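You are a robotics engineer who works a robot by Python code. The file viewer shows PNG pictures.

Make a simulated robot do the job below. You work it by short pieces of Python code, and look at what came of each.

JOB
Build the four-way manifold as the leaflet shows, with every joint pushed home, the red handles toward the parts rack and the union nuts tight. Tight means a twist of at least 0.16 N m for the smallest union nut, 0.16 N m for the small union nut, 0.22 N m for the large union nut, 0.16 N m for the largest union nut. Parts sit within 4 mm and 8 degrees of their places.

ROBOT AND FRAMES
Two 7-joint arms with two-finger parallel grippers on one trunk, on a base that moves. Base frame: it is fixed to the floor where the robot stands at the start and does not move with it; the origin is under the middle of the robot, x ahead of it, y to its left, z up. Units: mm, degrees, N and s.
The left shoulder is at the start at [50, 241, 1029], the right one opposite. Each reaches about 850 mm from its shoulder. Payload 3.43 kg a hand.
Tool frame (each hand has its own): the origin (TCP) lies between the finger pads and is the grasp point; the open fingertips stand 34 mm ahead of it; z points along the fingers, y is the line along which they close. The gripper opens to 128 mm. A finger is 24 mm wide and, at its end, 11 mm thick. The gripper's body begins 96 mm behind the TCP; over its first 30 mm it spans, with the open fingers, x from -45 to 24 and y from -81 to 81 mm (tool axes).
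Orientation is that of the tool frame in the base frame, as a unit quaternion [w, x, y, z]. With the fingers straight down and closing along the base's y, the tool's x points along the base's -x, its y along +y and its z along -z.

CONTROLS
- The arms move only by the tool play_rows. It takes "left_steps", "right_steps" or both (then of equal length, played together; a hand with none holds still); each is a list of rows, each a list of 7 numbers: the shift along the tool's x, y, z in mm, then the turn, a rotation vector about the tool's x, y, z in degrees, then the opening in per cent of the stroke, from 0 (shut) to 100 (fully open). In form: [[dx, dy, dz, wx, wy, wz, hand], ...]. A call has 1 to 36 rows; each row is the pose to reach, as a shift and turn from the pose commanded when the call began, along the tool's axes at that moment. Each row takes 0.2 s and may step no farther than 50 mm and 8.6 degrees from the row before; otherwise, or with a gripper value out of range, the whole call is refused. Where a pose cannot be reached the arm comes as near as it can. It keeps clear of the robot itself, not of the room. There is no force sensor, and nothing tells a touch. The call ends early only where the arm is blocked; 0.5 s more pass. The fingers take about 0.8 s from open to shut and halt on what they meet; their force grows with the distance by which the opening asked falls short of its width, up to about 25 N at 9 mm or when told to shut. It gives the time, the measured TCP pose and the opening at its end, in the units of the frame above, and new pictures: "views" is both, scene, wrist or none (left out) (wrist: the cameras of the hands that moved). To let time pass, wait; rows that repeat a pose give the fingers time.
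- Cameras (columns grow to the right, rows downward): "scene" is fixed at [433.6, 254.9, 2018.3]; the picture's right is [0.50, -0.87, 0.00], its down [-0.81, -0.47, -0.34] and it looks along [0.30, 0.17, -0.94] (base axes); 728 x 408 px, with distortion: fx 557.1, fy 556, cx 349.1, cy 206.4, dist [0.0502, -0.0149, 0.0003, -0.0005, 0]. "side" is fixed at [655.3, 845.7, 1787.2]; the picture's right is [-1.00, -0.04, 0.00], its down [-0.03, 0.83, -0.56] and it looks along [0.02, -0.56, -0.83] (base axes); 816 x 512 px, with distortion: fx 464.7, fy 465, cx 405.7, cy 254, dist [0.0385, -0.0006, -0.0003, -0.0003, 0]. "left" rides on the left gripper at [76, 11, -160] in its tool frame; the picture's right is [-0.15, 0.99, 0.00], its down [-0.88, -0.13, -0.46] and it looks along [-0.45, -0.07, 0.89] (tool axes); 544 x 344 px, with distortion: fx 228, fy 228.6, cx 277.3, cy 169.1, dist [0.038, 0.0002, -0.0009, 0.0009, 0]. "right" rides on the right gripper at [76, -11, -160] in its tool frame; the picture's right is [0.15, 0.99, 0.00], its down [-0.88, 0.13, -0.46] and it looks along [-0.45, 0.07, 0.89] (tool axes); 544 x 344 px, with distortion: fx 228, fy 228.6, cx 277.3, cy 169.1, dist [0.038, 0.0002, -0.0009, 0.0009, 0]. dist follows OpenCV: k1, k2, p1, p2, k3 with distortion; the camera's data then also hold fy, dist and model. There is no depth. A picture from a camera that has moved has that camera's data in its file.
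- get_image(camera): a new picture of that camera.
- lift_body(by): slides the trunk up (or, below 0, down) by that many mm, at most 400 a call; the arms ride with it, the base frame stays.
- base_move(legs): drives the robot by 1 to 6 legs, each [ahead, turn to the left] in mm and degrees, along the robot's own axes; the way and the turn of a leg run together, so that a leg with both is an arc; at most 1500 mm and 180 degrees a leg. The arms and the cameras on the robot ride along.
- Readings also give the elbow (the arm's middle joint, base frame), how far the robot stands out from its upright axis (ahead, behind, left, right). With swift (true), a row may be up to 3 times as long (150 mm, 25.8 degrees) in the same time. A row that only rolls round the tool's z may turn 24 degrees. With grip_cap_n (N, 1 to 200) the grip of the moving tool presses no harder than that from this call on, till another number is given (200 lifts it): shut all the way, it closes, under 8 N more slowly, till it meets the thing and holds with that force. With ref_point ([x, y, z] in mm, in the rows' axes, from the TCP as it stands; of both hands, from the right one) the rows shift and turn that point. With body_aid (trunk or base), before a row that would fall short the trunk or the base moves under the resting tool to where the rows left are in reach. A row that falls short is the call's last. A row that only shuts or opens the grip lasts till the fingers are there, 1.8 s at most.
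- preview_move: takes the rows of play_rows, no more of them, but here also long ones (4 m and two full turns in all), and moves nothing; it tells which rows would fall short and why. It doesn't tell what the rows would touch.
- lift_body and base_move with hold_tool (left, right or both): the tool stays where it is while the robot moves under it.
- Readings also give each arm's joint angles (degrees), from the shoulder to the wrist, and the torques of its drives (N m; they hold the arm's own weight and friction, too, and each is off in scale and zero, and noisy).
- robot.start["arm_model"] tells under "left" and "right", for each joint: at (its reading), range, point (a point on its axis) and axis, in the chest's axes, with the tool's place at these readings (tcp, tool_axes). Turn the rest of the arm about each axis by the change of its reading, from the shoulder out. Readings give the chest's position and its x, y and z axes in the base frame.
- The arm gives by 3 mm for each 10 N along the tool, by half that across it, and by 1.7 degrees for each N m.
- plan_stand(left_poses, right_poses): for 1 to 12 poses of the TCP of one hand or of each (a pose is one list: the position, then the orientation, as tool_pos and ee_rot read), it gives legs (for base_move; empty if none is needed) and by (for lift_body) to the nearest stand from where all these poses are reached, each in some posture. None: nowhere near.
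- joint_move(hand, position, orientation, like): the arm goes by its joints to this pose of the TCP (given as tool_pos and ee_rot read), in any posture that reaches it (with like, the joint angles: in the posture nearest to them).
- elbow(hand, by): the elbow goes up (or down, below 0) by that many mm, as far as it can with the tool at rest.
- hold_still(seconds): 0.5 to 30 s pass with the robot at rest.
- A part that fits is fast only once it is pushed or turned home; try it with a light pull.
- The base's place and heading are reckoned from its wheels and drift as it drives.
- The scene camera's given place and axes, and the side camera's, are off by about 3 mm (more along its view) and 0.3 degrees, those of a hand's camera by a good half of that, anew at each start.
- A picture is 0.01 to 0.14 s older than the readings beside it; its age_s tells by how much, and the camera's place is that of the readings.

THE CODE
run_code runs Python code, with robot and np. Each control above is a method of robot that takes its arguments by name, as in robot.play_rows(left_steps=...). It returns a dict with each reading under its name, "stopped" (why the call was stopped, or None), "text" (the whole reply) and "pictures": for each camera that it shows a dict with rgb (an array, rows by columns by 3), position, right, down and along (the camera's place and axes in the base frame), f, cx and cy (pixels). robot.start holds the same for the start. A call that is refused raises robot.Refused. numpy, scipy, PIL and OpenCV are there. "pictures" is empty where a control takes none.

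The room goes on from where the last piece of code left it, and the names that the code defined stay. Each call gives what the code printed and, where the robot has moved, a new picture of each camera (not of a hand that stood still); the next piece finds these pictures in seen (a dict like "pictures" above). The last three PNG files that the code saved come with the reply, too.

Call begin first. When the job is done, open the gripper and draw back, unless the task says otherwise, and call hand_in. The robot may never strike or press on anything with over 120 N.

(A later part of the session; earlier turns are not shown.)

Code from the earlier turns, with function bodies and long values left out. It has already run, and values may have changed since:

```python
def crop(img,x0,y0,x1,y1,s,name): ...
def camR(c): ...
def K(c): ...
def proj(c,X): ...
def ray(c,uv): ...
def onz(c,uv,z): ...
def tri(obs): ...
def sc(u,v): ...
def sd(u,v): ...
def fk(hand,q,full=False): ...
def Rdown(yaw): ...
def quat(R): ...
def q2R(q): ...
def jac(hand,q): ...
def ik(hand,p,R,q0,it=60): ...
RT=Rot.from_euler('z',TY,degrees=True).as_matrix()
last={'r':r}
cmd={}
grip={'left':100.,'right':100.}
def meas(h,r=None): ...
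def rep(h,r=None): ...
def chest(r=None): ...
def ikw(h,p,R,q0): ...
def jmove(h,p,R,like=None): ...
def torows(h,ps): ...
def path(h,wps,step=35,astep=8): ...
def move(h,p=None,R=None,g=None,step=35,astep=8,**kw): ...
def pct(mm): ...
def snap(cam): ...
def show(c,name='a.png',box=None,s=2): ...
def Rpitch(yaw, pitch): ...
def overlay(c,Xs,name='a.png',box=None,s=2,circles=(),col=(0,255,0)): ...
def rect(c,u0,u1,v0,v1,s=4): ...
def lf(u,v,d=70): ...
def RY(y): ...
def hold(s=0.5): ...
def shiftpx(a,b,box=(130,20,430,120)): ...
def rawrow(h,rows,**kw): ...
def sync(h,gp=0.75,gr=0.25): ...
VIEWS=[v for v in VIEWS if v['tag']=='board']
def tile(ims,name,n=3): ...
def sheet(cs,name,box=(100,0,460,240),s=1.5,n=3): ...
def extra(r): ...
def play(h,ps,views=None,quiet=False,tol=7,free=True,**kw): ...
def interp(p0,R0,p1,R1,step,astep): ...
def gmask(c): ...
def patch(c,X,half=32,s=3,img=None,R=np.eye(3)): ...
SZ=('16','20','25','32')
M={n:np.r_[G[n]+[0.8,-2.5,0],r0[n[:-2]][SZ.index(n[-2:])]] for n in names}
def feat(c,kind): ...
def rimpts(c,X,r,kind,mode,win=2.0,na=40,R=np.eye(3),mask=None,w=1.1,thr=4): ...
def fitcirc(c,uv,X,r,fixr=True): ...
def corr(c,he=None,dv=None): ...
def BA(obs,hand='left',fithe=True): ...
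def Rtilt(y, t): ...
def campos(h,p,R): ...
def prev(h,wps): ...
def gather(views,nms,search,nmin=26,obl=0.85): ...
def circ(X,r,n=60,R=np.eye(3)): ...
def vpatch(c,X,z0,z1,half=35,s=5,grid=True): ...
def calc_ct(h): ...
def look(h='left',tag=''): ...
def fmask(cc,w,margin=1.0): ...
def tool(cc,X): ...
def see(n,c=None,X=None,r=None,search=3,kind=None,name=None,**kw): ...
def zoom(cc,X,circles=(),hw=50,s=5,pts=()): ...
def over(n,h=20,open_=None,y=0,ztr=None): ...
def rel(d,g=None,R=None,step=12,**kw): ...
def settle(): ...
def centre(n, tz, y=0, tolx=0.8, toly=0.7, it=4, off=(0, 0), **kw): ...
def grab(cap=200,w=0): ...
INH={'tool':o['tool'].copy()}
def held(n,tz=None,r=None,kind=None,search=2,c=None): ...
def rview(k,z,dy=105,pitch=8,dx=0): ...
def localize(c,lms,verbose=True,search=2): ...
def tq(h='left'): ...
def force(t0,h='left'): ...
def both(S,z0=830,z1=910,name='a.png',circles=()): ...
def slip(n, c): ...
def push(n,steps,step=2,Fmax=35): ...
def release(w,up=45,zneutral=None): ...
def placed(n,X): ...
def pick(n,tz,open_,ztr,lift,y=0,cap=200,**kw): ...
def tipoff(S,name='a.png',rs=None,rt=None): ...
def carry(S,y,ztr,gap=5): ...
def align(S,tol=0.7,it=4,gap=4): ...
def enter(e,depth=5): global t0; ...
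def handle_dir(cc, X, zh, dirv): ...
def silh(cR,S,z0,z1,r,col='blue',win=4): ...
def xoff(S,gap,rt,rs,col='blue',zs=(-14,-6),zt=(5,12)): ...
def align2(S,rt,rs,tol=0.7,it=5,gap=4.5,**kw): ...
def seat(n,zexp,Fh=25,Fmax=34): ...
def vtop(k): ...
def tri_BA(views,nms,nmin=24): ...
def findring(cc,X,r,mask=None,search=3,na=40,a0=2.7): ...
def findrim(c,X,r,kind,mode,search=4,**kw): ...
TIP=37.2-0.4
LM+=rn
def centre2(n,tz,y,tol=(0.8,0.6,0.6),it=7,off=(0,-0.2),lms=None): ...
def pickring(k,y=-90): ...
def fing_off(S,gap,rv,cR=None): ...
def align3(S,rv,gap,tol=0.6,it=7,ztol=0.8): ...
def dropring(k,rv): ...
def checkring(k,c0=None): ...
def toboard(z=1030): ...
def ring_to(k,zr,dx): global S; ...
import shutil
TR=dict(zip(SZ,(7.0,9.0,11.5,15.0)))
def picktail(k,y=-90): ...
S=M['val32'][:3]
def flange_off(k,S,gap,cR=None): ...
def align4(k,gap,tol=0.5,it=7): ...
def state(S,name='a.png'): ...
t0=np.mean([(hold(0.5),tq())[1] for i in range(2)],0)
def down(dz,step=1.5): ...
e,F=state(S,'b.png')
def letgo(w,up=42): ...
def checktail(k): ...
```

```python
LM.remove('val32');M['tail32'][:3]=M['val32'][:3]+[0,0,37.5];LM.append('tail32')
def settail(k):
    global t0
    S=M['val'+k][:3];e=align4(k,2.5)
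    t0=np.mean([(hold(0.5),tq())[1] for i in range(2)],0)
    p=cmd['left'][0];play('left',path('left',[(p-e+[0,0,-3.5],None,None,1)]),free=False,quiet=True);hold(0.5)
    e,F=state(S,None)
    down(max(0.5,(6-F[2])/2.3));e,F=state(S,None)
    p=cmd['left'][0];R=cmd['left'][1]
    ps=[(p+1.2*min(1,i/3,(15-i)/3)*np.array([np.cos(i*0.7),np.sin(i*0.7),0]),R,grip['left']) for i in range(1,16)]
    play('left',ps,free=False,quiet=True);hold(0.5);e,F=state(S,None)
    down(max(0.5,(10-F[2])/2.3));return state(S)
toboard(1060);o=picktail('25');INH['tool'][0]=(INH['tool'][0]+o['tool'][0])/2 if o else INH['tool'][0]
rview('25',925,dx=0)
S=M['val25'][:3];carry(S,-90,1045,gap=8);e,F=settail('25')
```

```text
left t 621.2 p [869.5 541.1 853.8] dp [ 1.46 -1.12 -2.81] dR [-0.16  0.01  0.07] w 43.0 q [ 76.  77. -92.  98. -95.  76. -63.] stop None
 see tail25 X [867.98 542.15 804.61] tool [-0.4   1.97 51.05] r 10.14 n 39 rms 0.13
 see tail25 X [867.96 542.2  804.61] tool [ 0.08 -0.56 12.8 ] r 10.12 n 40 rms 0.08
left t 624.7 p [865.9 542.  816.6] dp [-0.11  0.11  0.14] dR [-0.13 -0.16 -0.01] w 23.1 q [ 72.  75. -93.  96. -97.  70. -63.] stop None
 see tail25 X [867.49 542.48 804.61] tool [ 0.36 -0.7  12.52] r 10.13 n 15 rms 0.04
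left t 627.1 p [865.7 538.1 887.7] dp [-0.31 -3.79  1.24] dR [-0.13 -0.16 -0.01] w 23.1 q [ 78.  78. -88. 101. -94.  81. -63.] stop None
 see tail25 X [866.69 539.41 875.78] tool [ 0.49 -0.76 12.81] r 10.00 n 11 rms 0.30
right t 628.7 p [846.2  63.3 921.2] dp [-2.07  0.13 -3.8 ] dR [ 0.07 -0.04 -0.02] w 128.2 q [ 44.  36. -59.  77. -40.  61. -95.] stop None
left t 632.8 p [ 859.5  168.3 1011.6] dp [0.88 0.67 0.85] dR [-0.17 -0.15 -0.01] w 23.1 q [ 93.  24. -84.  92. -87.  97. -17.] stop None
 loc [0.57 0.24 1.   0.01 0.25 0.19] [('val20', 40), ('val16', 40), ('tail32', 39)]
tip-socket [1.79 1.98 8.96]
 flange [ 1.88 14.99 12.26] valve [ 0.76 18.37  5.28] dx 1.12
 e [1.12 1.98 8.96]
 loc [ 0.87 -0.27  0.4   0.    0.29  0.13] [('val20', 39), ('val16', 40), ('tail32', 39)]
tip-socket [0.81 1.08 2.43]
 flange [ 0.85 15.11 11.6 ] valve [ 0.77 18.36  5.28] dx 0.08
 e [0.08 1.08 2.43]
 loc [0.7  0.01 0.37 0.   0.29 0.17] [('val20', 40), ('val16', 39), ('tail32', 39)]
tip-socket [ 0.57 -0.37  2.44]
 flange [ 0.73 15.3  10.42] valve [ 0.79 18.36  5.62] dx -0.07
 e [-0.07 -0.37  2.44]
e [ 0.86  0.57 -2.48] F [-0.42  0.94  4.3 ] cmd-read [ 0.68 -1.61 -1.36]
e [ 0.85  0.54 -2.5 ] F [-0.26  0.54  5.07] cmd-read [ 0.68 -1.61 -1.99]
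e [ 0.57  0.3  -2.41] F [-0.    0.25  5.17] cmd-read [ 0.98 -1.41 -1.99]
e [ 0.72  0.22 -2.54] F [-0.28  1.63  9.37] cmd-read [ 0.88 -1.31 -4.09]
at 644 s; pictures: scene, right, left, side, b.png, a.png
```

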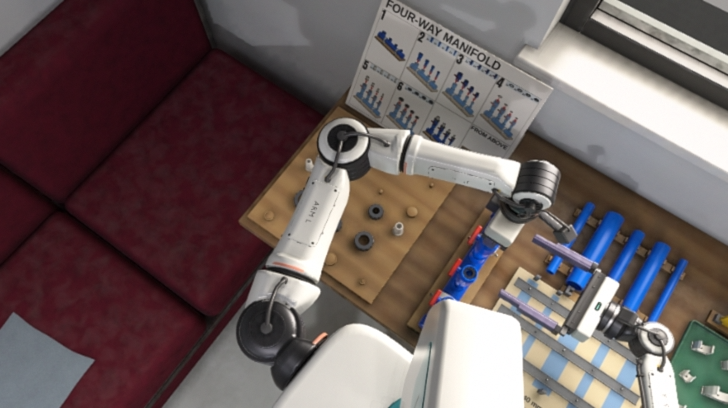

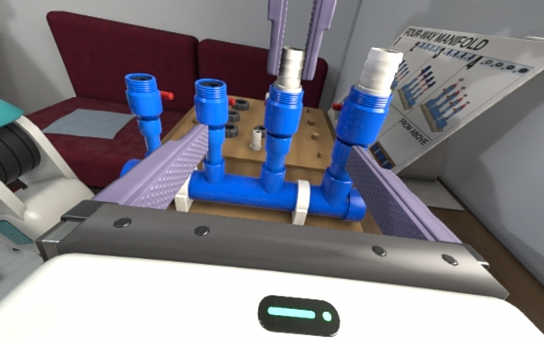

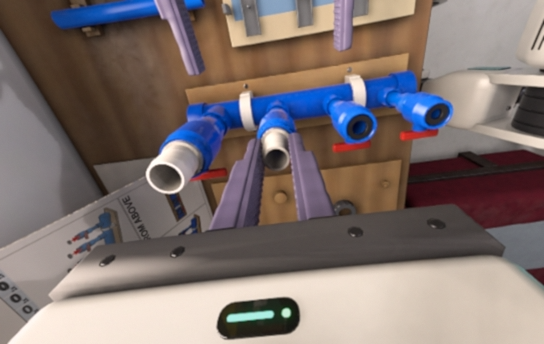

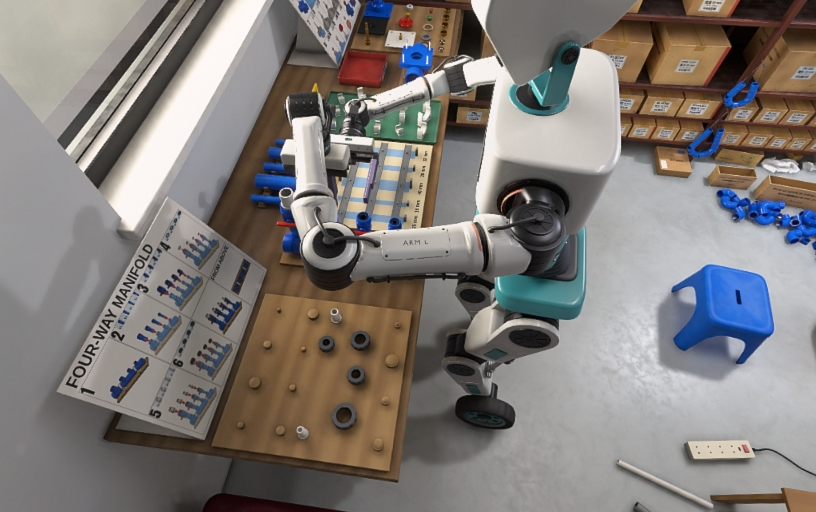

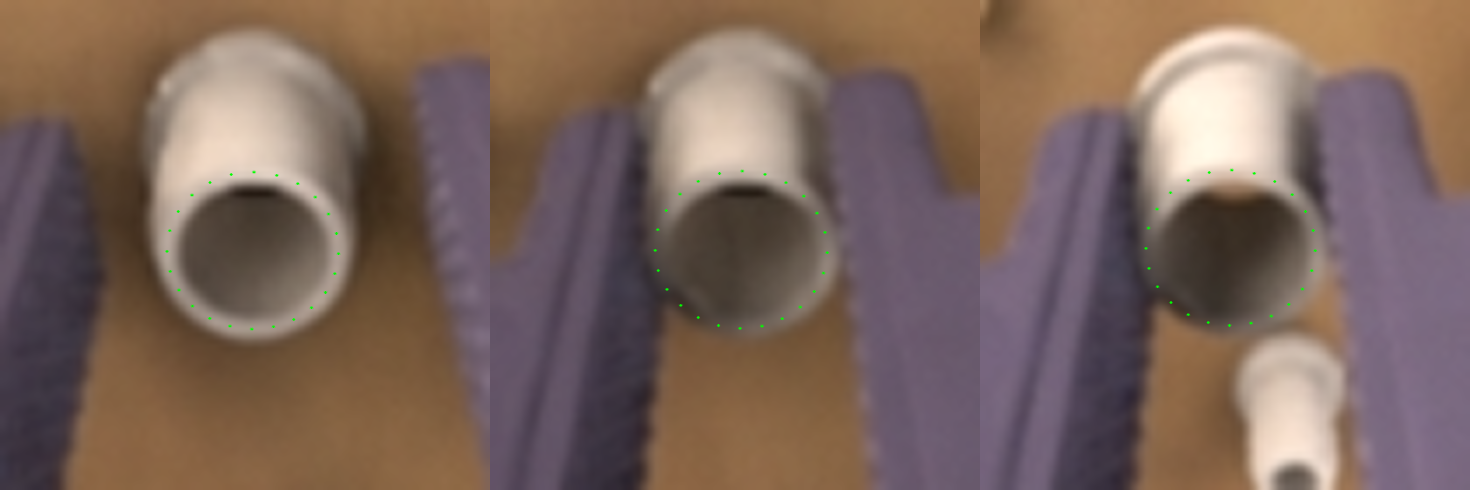

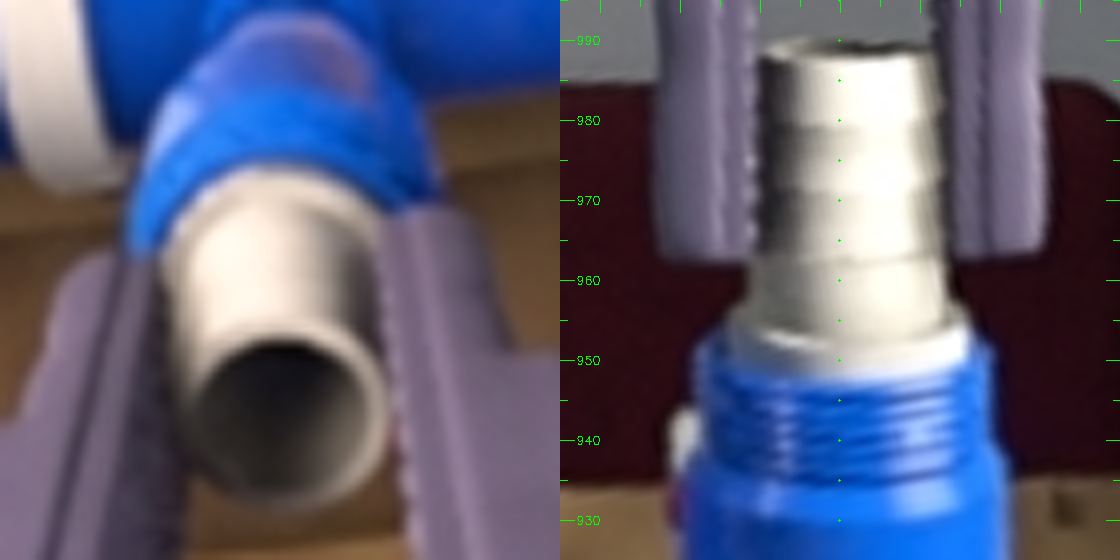

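```python
def finish_tail(k,F):
    down(-(F[2]-2)/2.3);letgo(2*TR[k]+18);checktail(k);shutil.copy('a.png','c.png')
    LM.remove('val'+k);M['tail'+k][:3]=M['val'+k][:3]+[0,0,37.5];LM.append('tail'+k)
finish_tail('25',F)
toboard(1050);o=picktail('20');INH['tool'][0]+=0.2
rview('20',920,dx=0)
S=M['val20'][:3];carry(S,-90,1040,gap=8);e,F=settail('20')
```

```text
see tail25 X [859.66 167.77 987.63] tool [-0.26 -0.4  53.93] r 10.08 n 39 rms 0.12
tail - valve [ 0.72  0.52 37.5 ]
left t 654.1 p [841.3 350.3 855.7] dp [ 1.67 -1.68 -1.05] dR [ 0.25  0.23 -0.01] w 38.1 q [  76.   56.  -90.  110. -102.   82.  -30.] stop None
 see tail20 X [839.66 351.85 804.75] tool [-0.05  1.69 51.41] r 7.68 n 36 rms 0.15
 see tail20 X [839.58 351.81 804.75] tool [-0.89  0.45 14.69] r 7.62 n 38 rms 0.12
 see tail20 X [839.59 351.75 804.75] tool [ 0.08 -0.24 13.48] r 7.62 n 37 rms 0.17
left t 658.6 p [839.4 351.9 817.7] dp [-0.07 -0.06 -0.05] dR [ 0.19  0.05 -0.01] w 18.1 q [  72.   54.  -92.  108. -105.   77.  -30.] stop None
 see tail20 X [839.78 349.46 804.75] tool [ 1.98  0.27 13.35] r 7.39 n 9 rms 0.19
left t 660.9 p [837.4 351.8 888. ] dp [-2.07 -0.16  0.25] dR [ 0.19  0.21 -0.01] w 18.1 q [ 79.  57. -89. 112. -98.  85. -30.] stop None
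not found tail20
right t 662.4 p [769.8  71.  919.3] dp [ 0.8   0.05 -0.7 ] dR [ 0.13 -0.12 -0.29] w 128.2 q [ 35.  46. -58.  96. -40.  52. -94.] stop None
left t 665.5 p [ 780.3  176.8 1001.8] dp [ 1.45  1.89 -2.43] dR [-0.08 -0.08 -0.09] w 18.1 q [ 93.  27. -83. 110. -85.  96.  -2.] stop None
 loc [-1.69  0.22  0.44  0.    0.03  0.  ] [('val16', 40), ('tail25', 39)]
tip-socket [1.67 1.07 7.25]
 flange [ 3.49 12.5   8.11] valve [-0.02 15.99  6.37] dx 3.51
 e [3.51 1.07 7.25]
 loc [-1.4  -0.15  0.1  -0.02  0.    0.05] [('val16', 40), ('tail25', 39)]
tip-socket [-2.42  0.1   3.86]
 flange [-0.46 12.7   7.86] valve [-0.03 16.01  6.16] dx -0.43
 e [-0.43  0.1   3.86]
 loc [-0.53  0.55  1.32 -0.01 -0.    0.07] [('val16', 39), ('tail25', 40)]
tip-socket [-2.52 -0.65  2.29]
 flange [-0.59 12.78  7.67] valve [-0.03 15.92  5.94] dx -0.56
 e [-0.56 -0.65  2.29]
 loc [ 0.29 -0.14  0.25 -0.01 -0.01  0.01] [('val16', 39), ('tail25', 40)]
tip-socket [-1.78 -0.09  2.47]
 flange [ 0.09 12.59  7.25] valve [-0.04 15.95  5.95] dx 0.12
 e [ 0.12 -0.09  2.47]
e [-2.26 -1.09 -2.1 ] F [0.28 0.42 2.67] cmd-read [-0.95  0.59 -1.95]
e [-2.27 -1.34 -2.2 ] F [0.51 0.18 5.31] cmd-read [-0.85  0.79 -3.29]
e [-1.87 -0.4  -2.38] F [0.58 0.2  5.25] cmd-read [-0.95  0.29 -2.39]
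e [-2.1  -0.82 -2.42] F [1.17 0.55 9.95] cmd-read [-0.55  0.59 -4.26]
at 678 s; pictures: scene, right, left, side, c.png, b.png, a.png
```

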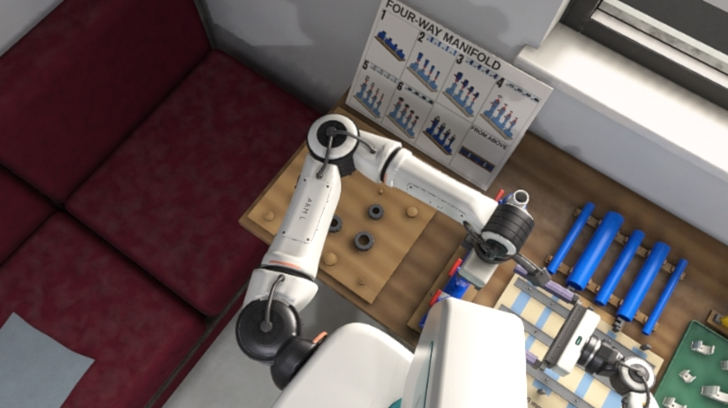

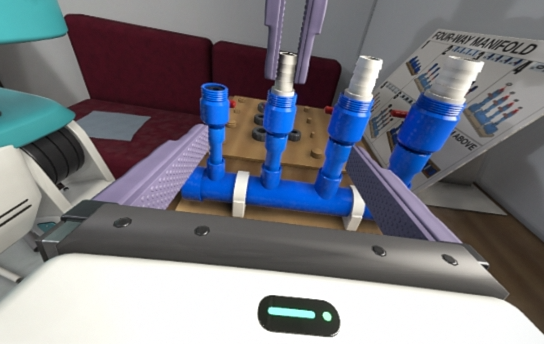

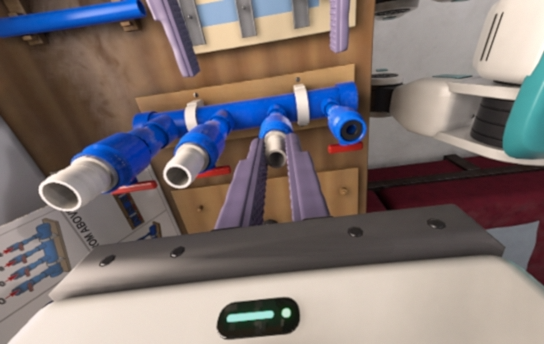

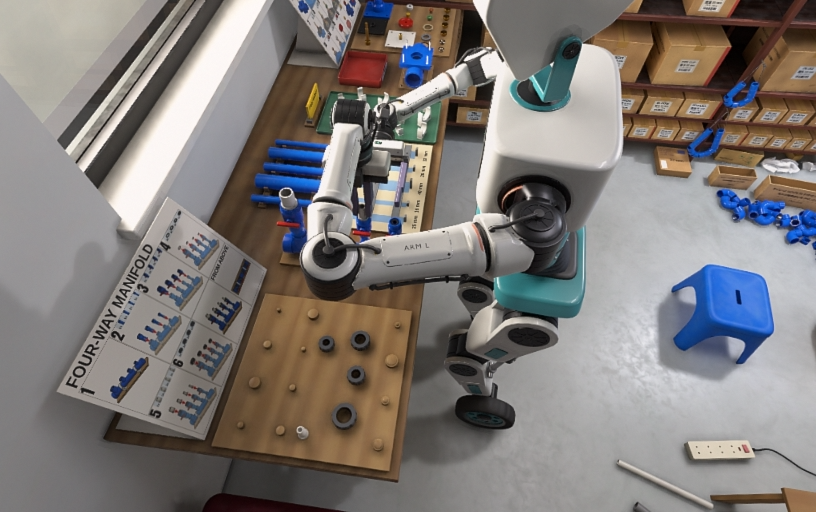

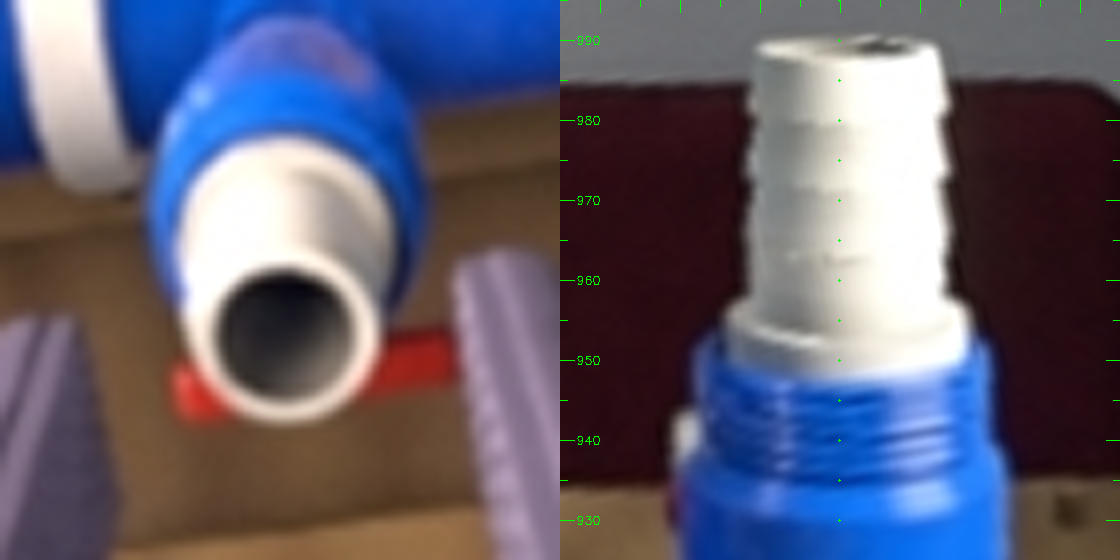

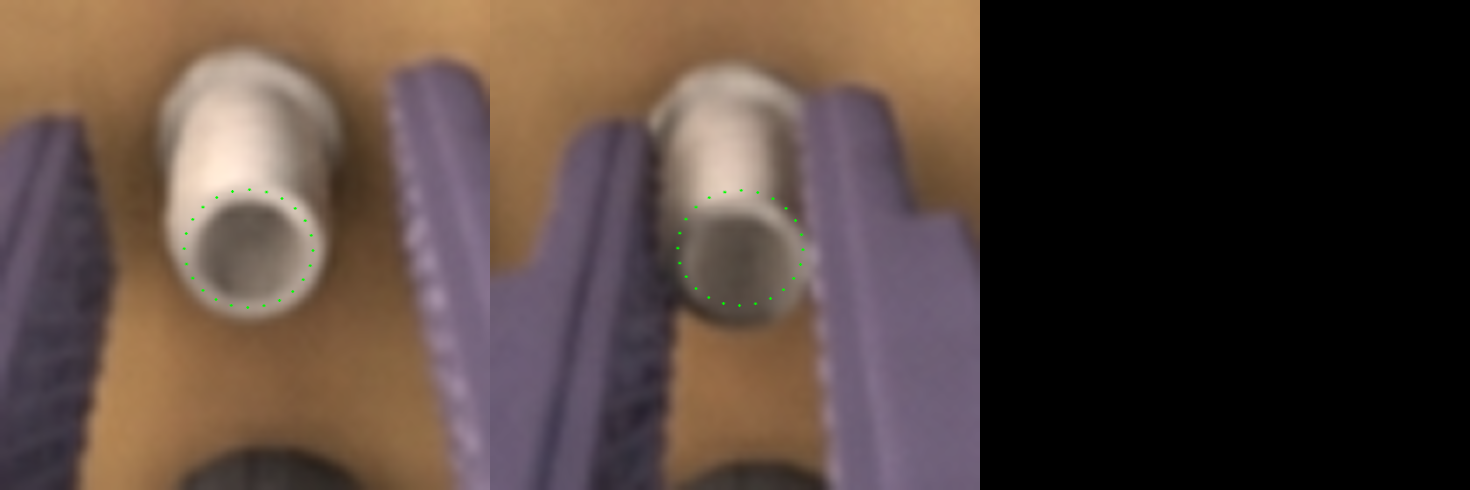

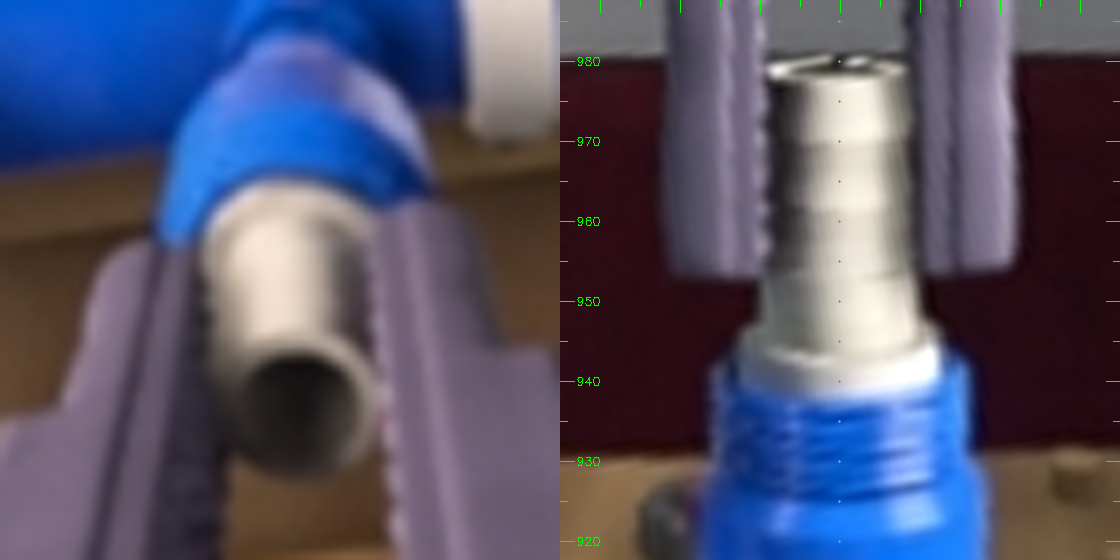

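```python
finish_tail('20',F)
toboard(1045);o=picktail('16');INH['tool'][0]+=0.2
rview('16',918,dx=15)
S=M['val16'][:3];carry(S,-90,1030,gap=8);e,F=settail('16')
```

```text
see tail20 X [776.26 174.24 980.31] tool [-1.19  0.38 54.13] r 7.65 n 38 rms 0.11
tail - valve [-2.81 -0.64 37.5 ]
left t 688.0 p [876.3 621.6 857.4] dp [0.6  3.97 0.97] dR [-0.15  0.33 -0.09] w 34.0 q [ 67.  80. -82.  87. -93.  75. -78.] stop None
 see tail16 X [875.62 617.48 804.43] tool [ 4.46 -0.8  54.33] r 5.67 n 36 rms 0.15
 see tail16 X [875.77 617.58 804.43] tool [-4.08 -0.57 13.85] r 5.52 n 39 rms 0.17
 see tail16 X [875.64 617.54 804.43] tool [ 0.91  0.4  12.87] r 5.57 n 40 rms 0.17
 see tail16 X [875.73 617.52 804.43] tool [-0.06 -0.89 13.49] r 5.65 n 36 rms 0.17
 see tail16 X [875.62 617.54 804.43] tool [-0.27  0.34 13.81] r 5.50 n 40 rms 0.15
left t 694.9 p [876.5 615.7 817.9] dp [-0.09  0.03 -0.02] dR [ 0.24 -0.13  0.05] w 14.3 q [ 63.  78. -84.  85. -94.  69. -77.] stop None
 see tail16 X [875.51 615.8  804.43] tool [ 1.99 -0.26 13.26] r 5.43 n 11 rms 0.07
left t 697.1 p [876.3 616.5 889.6] dp [-0.29  0.83  1.68] dR [ 0.24 -0.13  0.05] w 14.3 q [ 68.  81. -79.  90. -94.  80. -77.] stop None
 see tail16 X [877.85 617.73 876.36] tool [ 0.48 -0.91 13.81] r 6.51 n 9 rms 0.10
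right t 698.4 p [709.5  80.  919.4] dp [0.02 3.14 1.4 ] dR [ 0.02 -0.11 -0.18] w 128.2 q [ 27.  52. -58. 107. -40.  46. -98.] stop None
left t 703.2 p [702.1 184.3 996.8] dp [-1.67  1.91 -0.61] dR [-0.01 -0.16 -0.01] w 14.3 q [ 81.  26. -75. 125. -90. 104.  13.] stop None
 loc [ 2.69  1.76 -1.39  0.02  0.5  -0.  ] [('tail25', 40), ('tail20', 39)]
tip-socket [1.74 4.65 6.55]
 flange [ 0.59 10.28  7.87] valve [ 2.03 13.85  5.93] dx -1.44
 fingers [-12.23  11.31  14.57  11.71] valve [ 2.06 13.83  6.25] dx -0.89
 e [-1.29  4.65  6.55]
 loc [ 2.22 -0.63  0.06 -0.   -0.   -0.01] [('tail20', 39)]
tip-socket [ 2.59 -2.    4.44]
 flange [ 2.7  10.98  8.11] valve [ 2.2  13.83  6.35] dx 0.50
 e [ 0.5  -2.    4.44]
 loc [ 2.   -0.38  0.11 -0.   -0.01 -0.01] [('tail20', 40)]
tip-socket [ 2.59 -0.18  2.31]
 flange [ 2.44 10.79  7.32] valve [ 2.15 13.85  6.53] dx 0.30
 fingers [-10.36  11.02  16.57  11.7 ] valve [ 2.16 13.84  6.19] dx 0.94
 e [ 0.54 -0.18  2.31]
 loc [ 1.4  -0.03  0.17 -0.   -0.01  0.  ] [('tail20', 39)]
tip-socket [1.55 0.22 3.17]
 flange [ 1.94 10.86  8.14] valve [ 2.16 13.8   6.06] dx -0.22
 e [-0.22  0.22  3.17]
e [ 1.84  0.16 -1.95] F [0.25 0.27 4.43] cmd-read [ 0.15 -1.53 -1.89]
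e [ 1.84  0.14 -1.97] F [0.27 0.55 5.77] cmd-read [ 0.05 -1.53 -2.57]
e [ 1.81  0.22 -1.86] F [0.8  0.18 8.28] cmd-read [ 0.05 -1.93 -2.47]
e [ 1.92 -0.03 -1.91] F [ 0.38  1.33 10.31] cmd-read [-0.05 -1.63 -3.12]
at 716 s; pictures: scene, right, left, side, c.png, b.png, a.png
```

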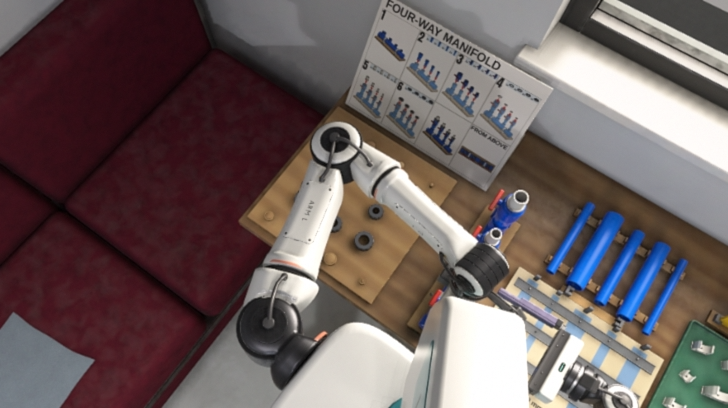

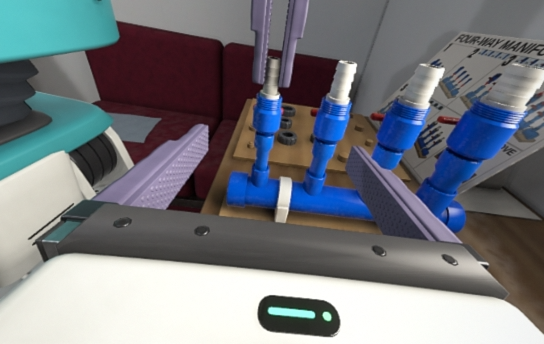

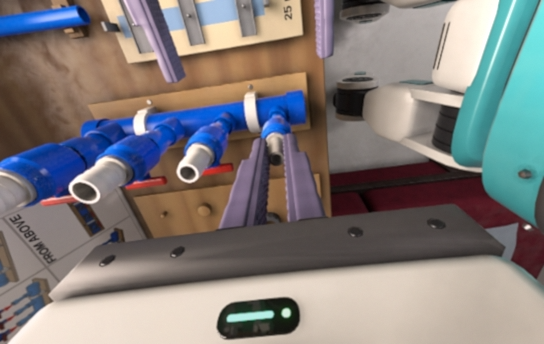

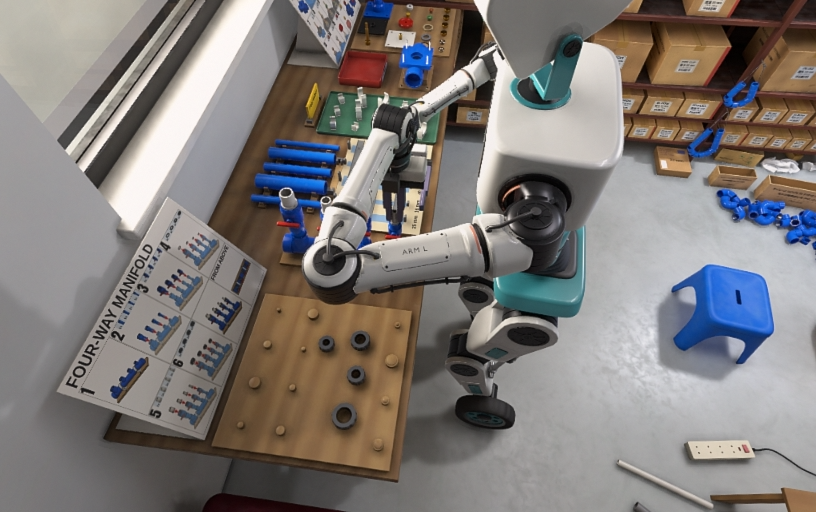

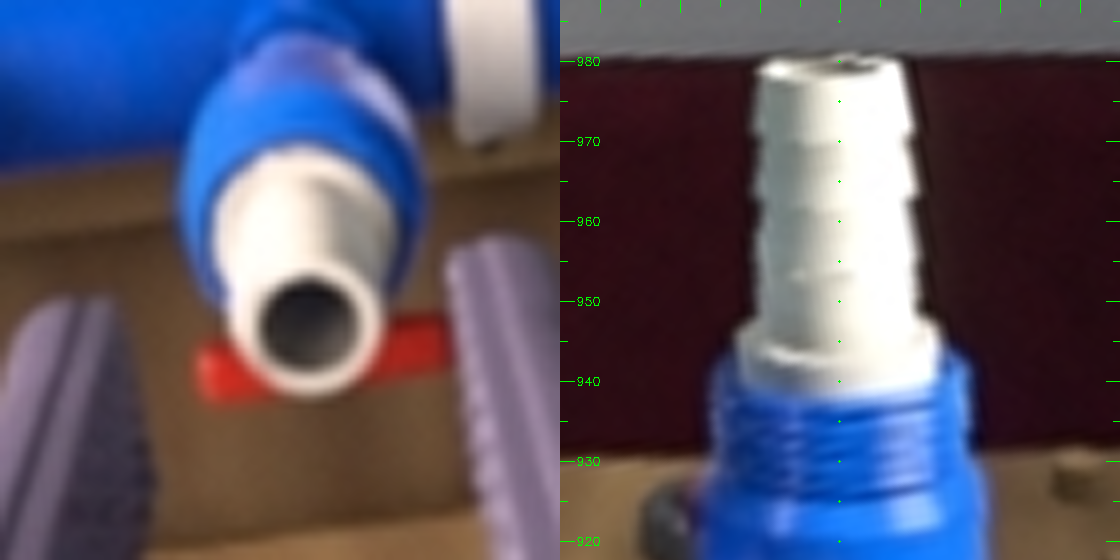

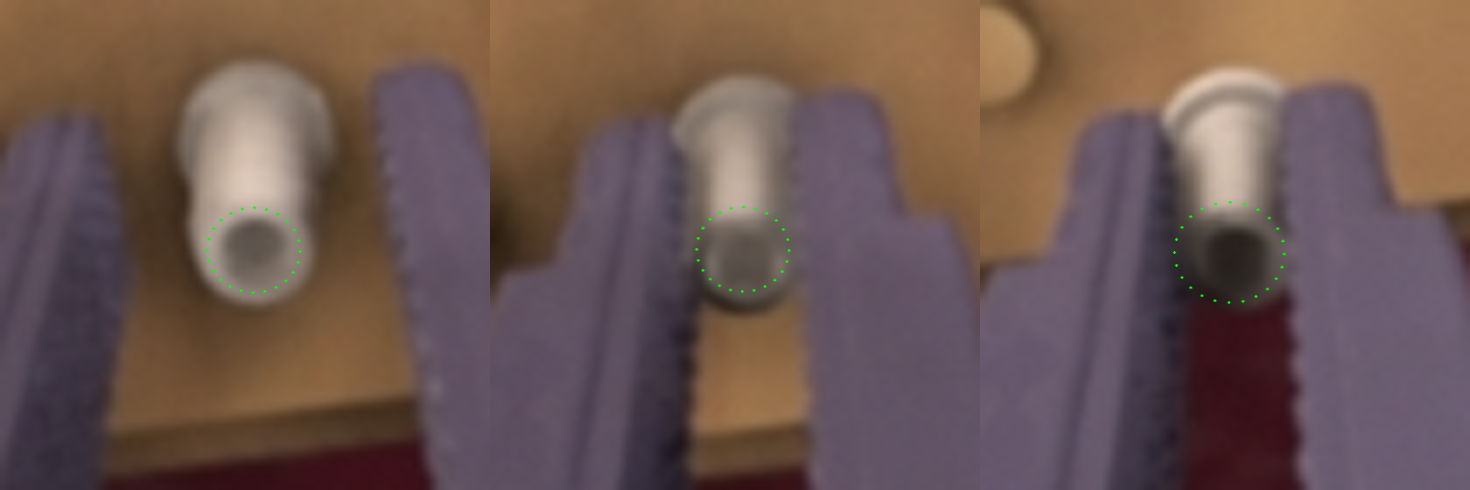

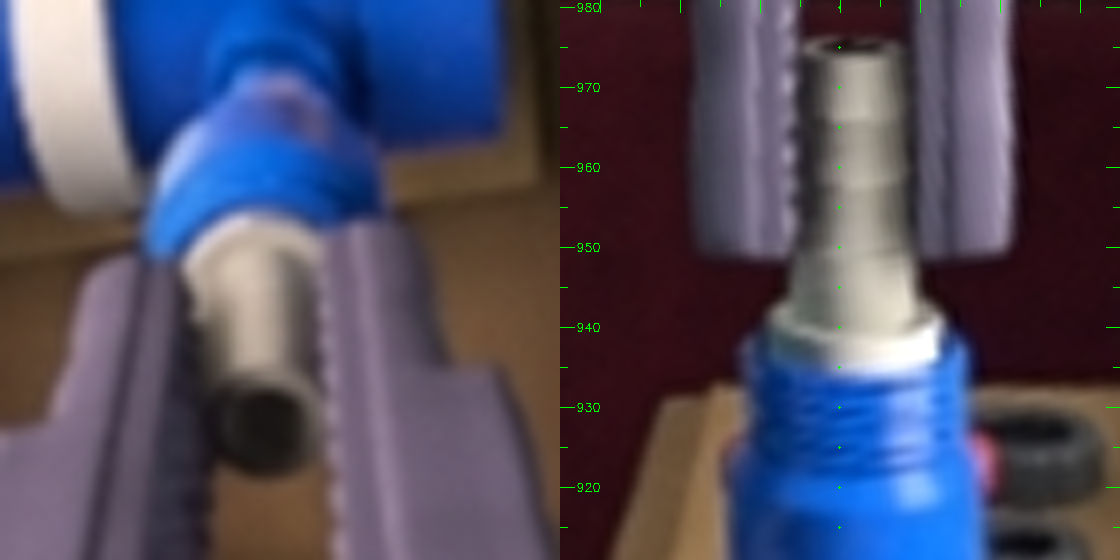

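```python
finish_tail('16',F)
move('left',cmd['left'][0]+[0,0,30],None,100,quiet=True)
r=robot.elbow(hand='left',by=70);last['r']=r;rep('left');sync('left')
n5=len(VIEWS)
for p,y in [((745,185,1050),-90),((820,200,1058),-90),((900,165,1060),-90),((900,200,1060),-45),((900,165,1060),0),((820,190,1058),0),((740,165,1050),0),((750,180,1050),60),((860,170,1060),60),((800,170,1060),-30)]:
    move('left',p,RY(y),quiet=True);settle();look(tag='tails')
tn=['tail'+k for k in SZ]
for it in range(2): tri_BA(VIEWS[n5:],tn+['nut'+k for k in SZ])
for k in SZ: print(k,RT.T@(M['tail'+k][:3]-M['val'+k][:3]))
```

```text
see tail16 X [706.96 182.76 973.47] tool [-0.5   0.35 53.28] r 5.51 n 38 rms 0.14
tail - valve [ 2.84  0.6  37.5 ]
left t 722.9 p [ 700.7  179.8 1059.3] dp [-1.1  -0.68 -0.19] dR [ 0.06  0.12 -0.03] w 127.6 q [112.  26. -92. 121. -69.  87.   8.] stop None
obs 43 rms 0.29347371318262794 HE [ 1.2   1.24  0.31 -0.    0.02  0.12] dv sd [0.75 0.49 0.22 0.03 0.06 0.04]
tail16 [702.95 182.69 972.2    5.66] 7
tail20 [776.43 174.6  979.04   7.55] 8
tail25 [858.92 167.64 987.01  10.06] 9
tail32 [948.04 158.01 997.74  13.53] 5
nut16 [853.95 421.26 779.19   7.72] 7
nut20 [777.14 491.04 782.32  10.46] 2
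nut25 [776.19 409.94 779.55  12.36] 7
nut32 [793.49 580.08 782.64  16.46] 0
obs 43 rms 0.29000863105423474 HE [ 1.2   1.24  0.31 -0.    0.02  0.12] dv sd [0.74 0.49 0.22 0.03 0.06 0.04]
tail16 [702.95 182.69 972.21   5.69] 7
tail20 [776.43 174.6  979.04   7.59] 8
tail25 [858.92 167.64 987.01  10.09] 9
tail32 [948.04 158.01 997.74  13.58] 5
nut16 [853.96 421.26 779.21   7.77] 7
nut20 [777.14 491.04 782.32  10.46] 2
nut25 [776.18 409.96 779.47  12.45] 7
nut32 [793.49 580.08 782.64  16.46] 0
16 [-1.15  0.14 36.23]
20 [-2.68 -0.26 36.23]
25 [-0.    0.32 36.88]
32 [-0.54 -0.25 36.78]
at 742 s; pictures: scene, left, side, a.png, c.png
```

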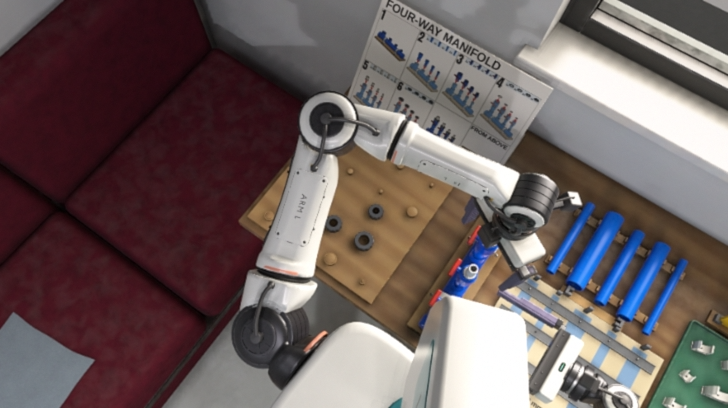

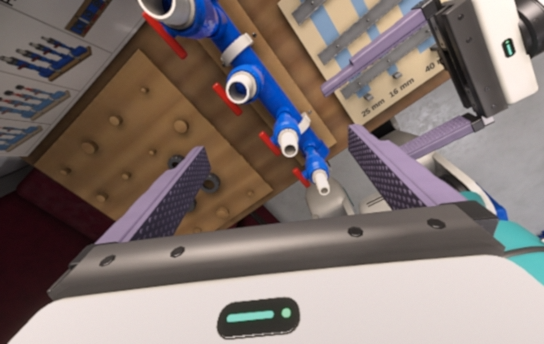

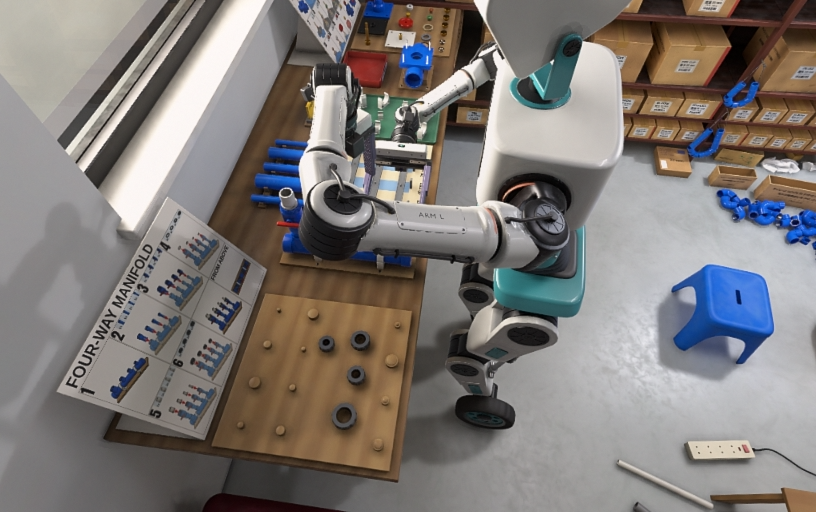

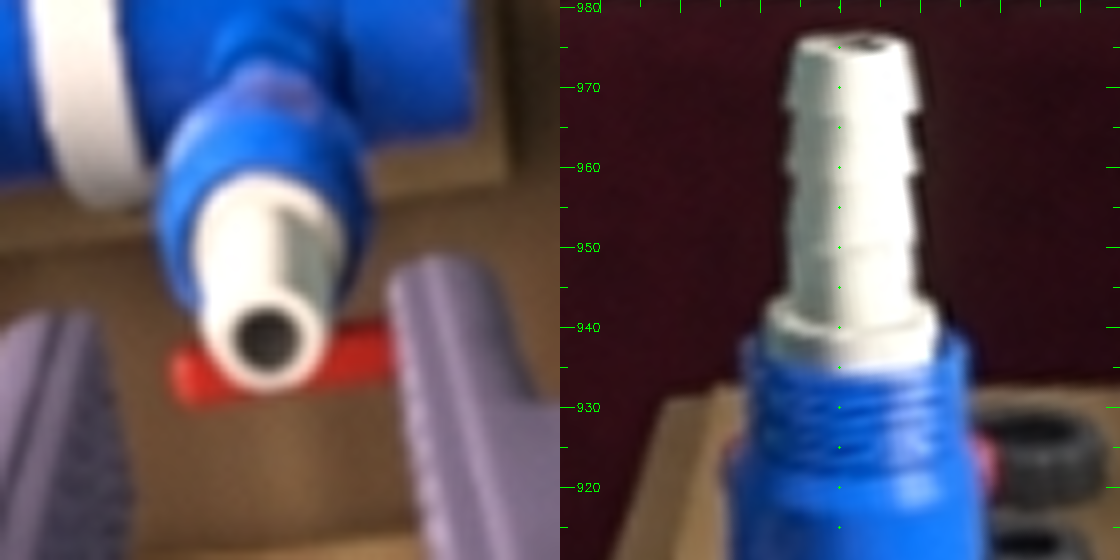

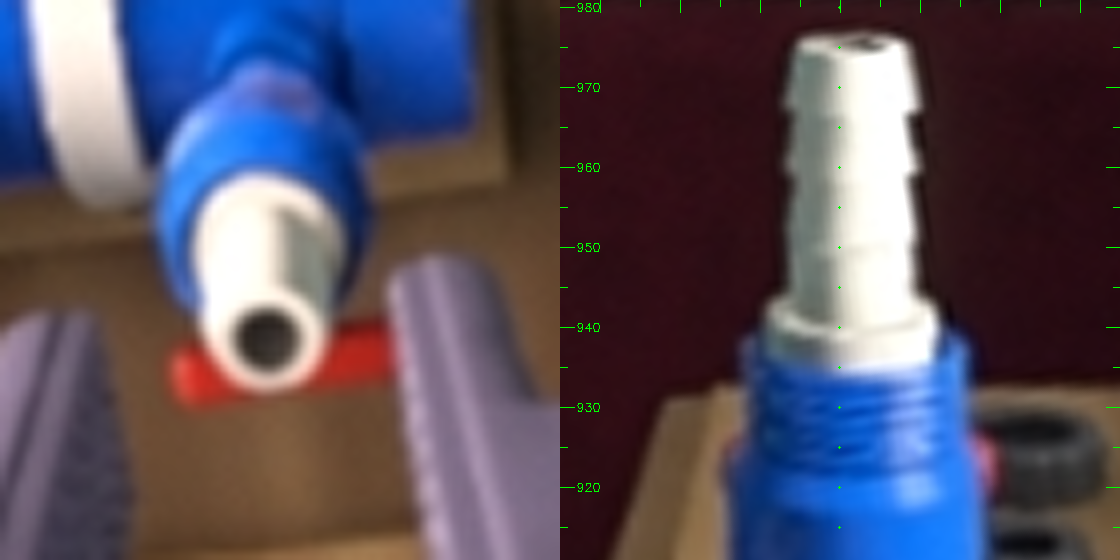

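```python
M['nut16'][:]=[853.35,419.27,782.3,8.18];M['nut25'][:]=[775.65,408.02,782.44,13.02]
NR=dict(zip(SZ,(17.5,19.7,22.2,25.8)));NH=17.3
def picknut(k,y=-90):
    n='nut'+k
    over(n,25,2*NR[k]+16,y,max(min(cmd['left'][0][2],900),870));settle()
    o=centre2(n,TIP-13.5,y,tol=(0.5,0.6,1.0),off=(0,-0.3),lms=[m for m in LM if m[:3]=='nut']);t=o['tool'].copy()
    grab(200);o2=see(n);LM.remove(n)
    INH.clear();INH.update(tool=np.array([t[0],-0.3,t[2]]),len=NH,n=n,shape=[(0,NR[k]),(NH,NR[k])])
    p=cmd['left'][0];play('left',path('left',[(p+[0,0,14],None,None,3),(p+[0,0,70],None,None,15)]));settle()
    o3=held(n)
    tile([zoom(x['cc'],x['X'],[circ(x['X'],x['r'],24)],40,6) for x in (o,o2,o3) if x],'b.png',3)
    return o3
move('left',(800,300,1060),RY(-90),quiet=True);toboard(1060);o=picknut('32')
rview('32',945,dx=-10,pitch=5)
S=M['tail32'][:3];carry(S,-90,1070,gap=6);e=tipoff(S,rs=13.5,rt=25.8)
```

```text
left t 747.8 p [790.7 582.4 839.6] dp [-2.79  2.32 -2.04] dR [ 0.17  0.15 -0.01] w 67.5 q [  82.   91. -106.  110.  -98.   68.  -65.] stop None
 see nut32 X [793.52 580.04 782.64] tool [ 2.9  -2.54 59.23] r 16.41 n 40 rms 0.14
 see nut32 X [793.49 579.97 782.64] tool [-1.5   2.13 22.78] r 16.36 n 39 rms 0.14
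 see nut32 X [793.54 579.97 782.64] tool [-0.29 -0.69 22.92] r 16.38 n 39 rms 0.13
left t 752.7 p [792.4 578.1 805.1] dp [ 0.06 -0.03  0.04] dR [ 0.18 -0.07 -0.01] w 51.2 q [  78.   87. -108.  107. -100.   62.  -63.] stop None
 see nut32 X [793.68 578.82 782.64] tool [ 0.34 -0.17 21.67] r 16.18 n 40 rms 0.20
left t 755.0 p [791.8 577.4 875.2] dp [-0.54 -0.73  0.14] dR [ 0.1   0.02 -0.01] w 51.2 q [  83.   93. -100.  112.  -96.   74.  -65.] stop None
 see nut32 X [792.99 578.24 853.08] tool [ 0.26 -1.59 22.92] r 16.62 n 26 rms 0.23
right t 757.3 p [926.7  57.6 946.4] dp [-1.37  2.38  1.4 ] dR [0.07 0.   0.34] w 128.2 q [  54.   21.  -56.   47.  -39.   75. -100.] stop None
left t 761.9 p [ 948.7  160.5 1045.6] dp [0.98 2.75 1.64] dR [-0.08 -0.08 -0.01] w 51.2 q [ 97.  15. -86.  64. -87.  98. -36.] stop None
 loc [ 0.13 -0.29 -1.11 -0.02 -0.11  0.06] [('tail25', 40), ('tail20', 40), ('tail16', 23)]
tip-socket [1.01 3.23 7.94]
at 762 s; pictures: scene, right, left, side, b.png, a.png
```

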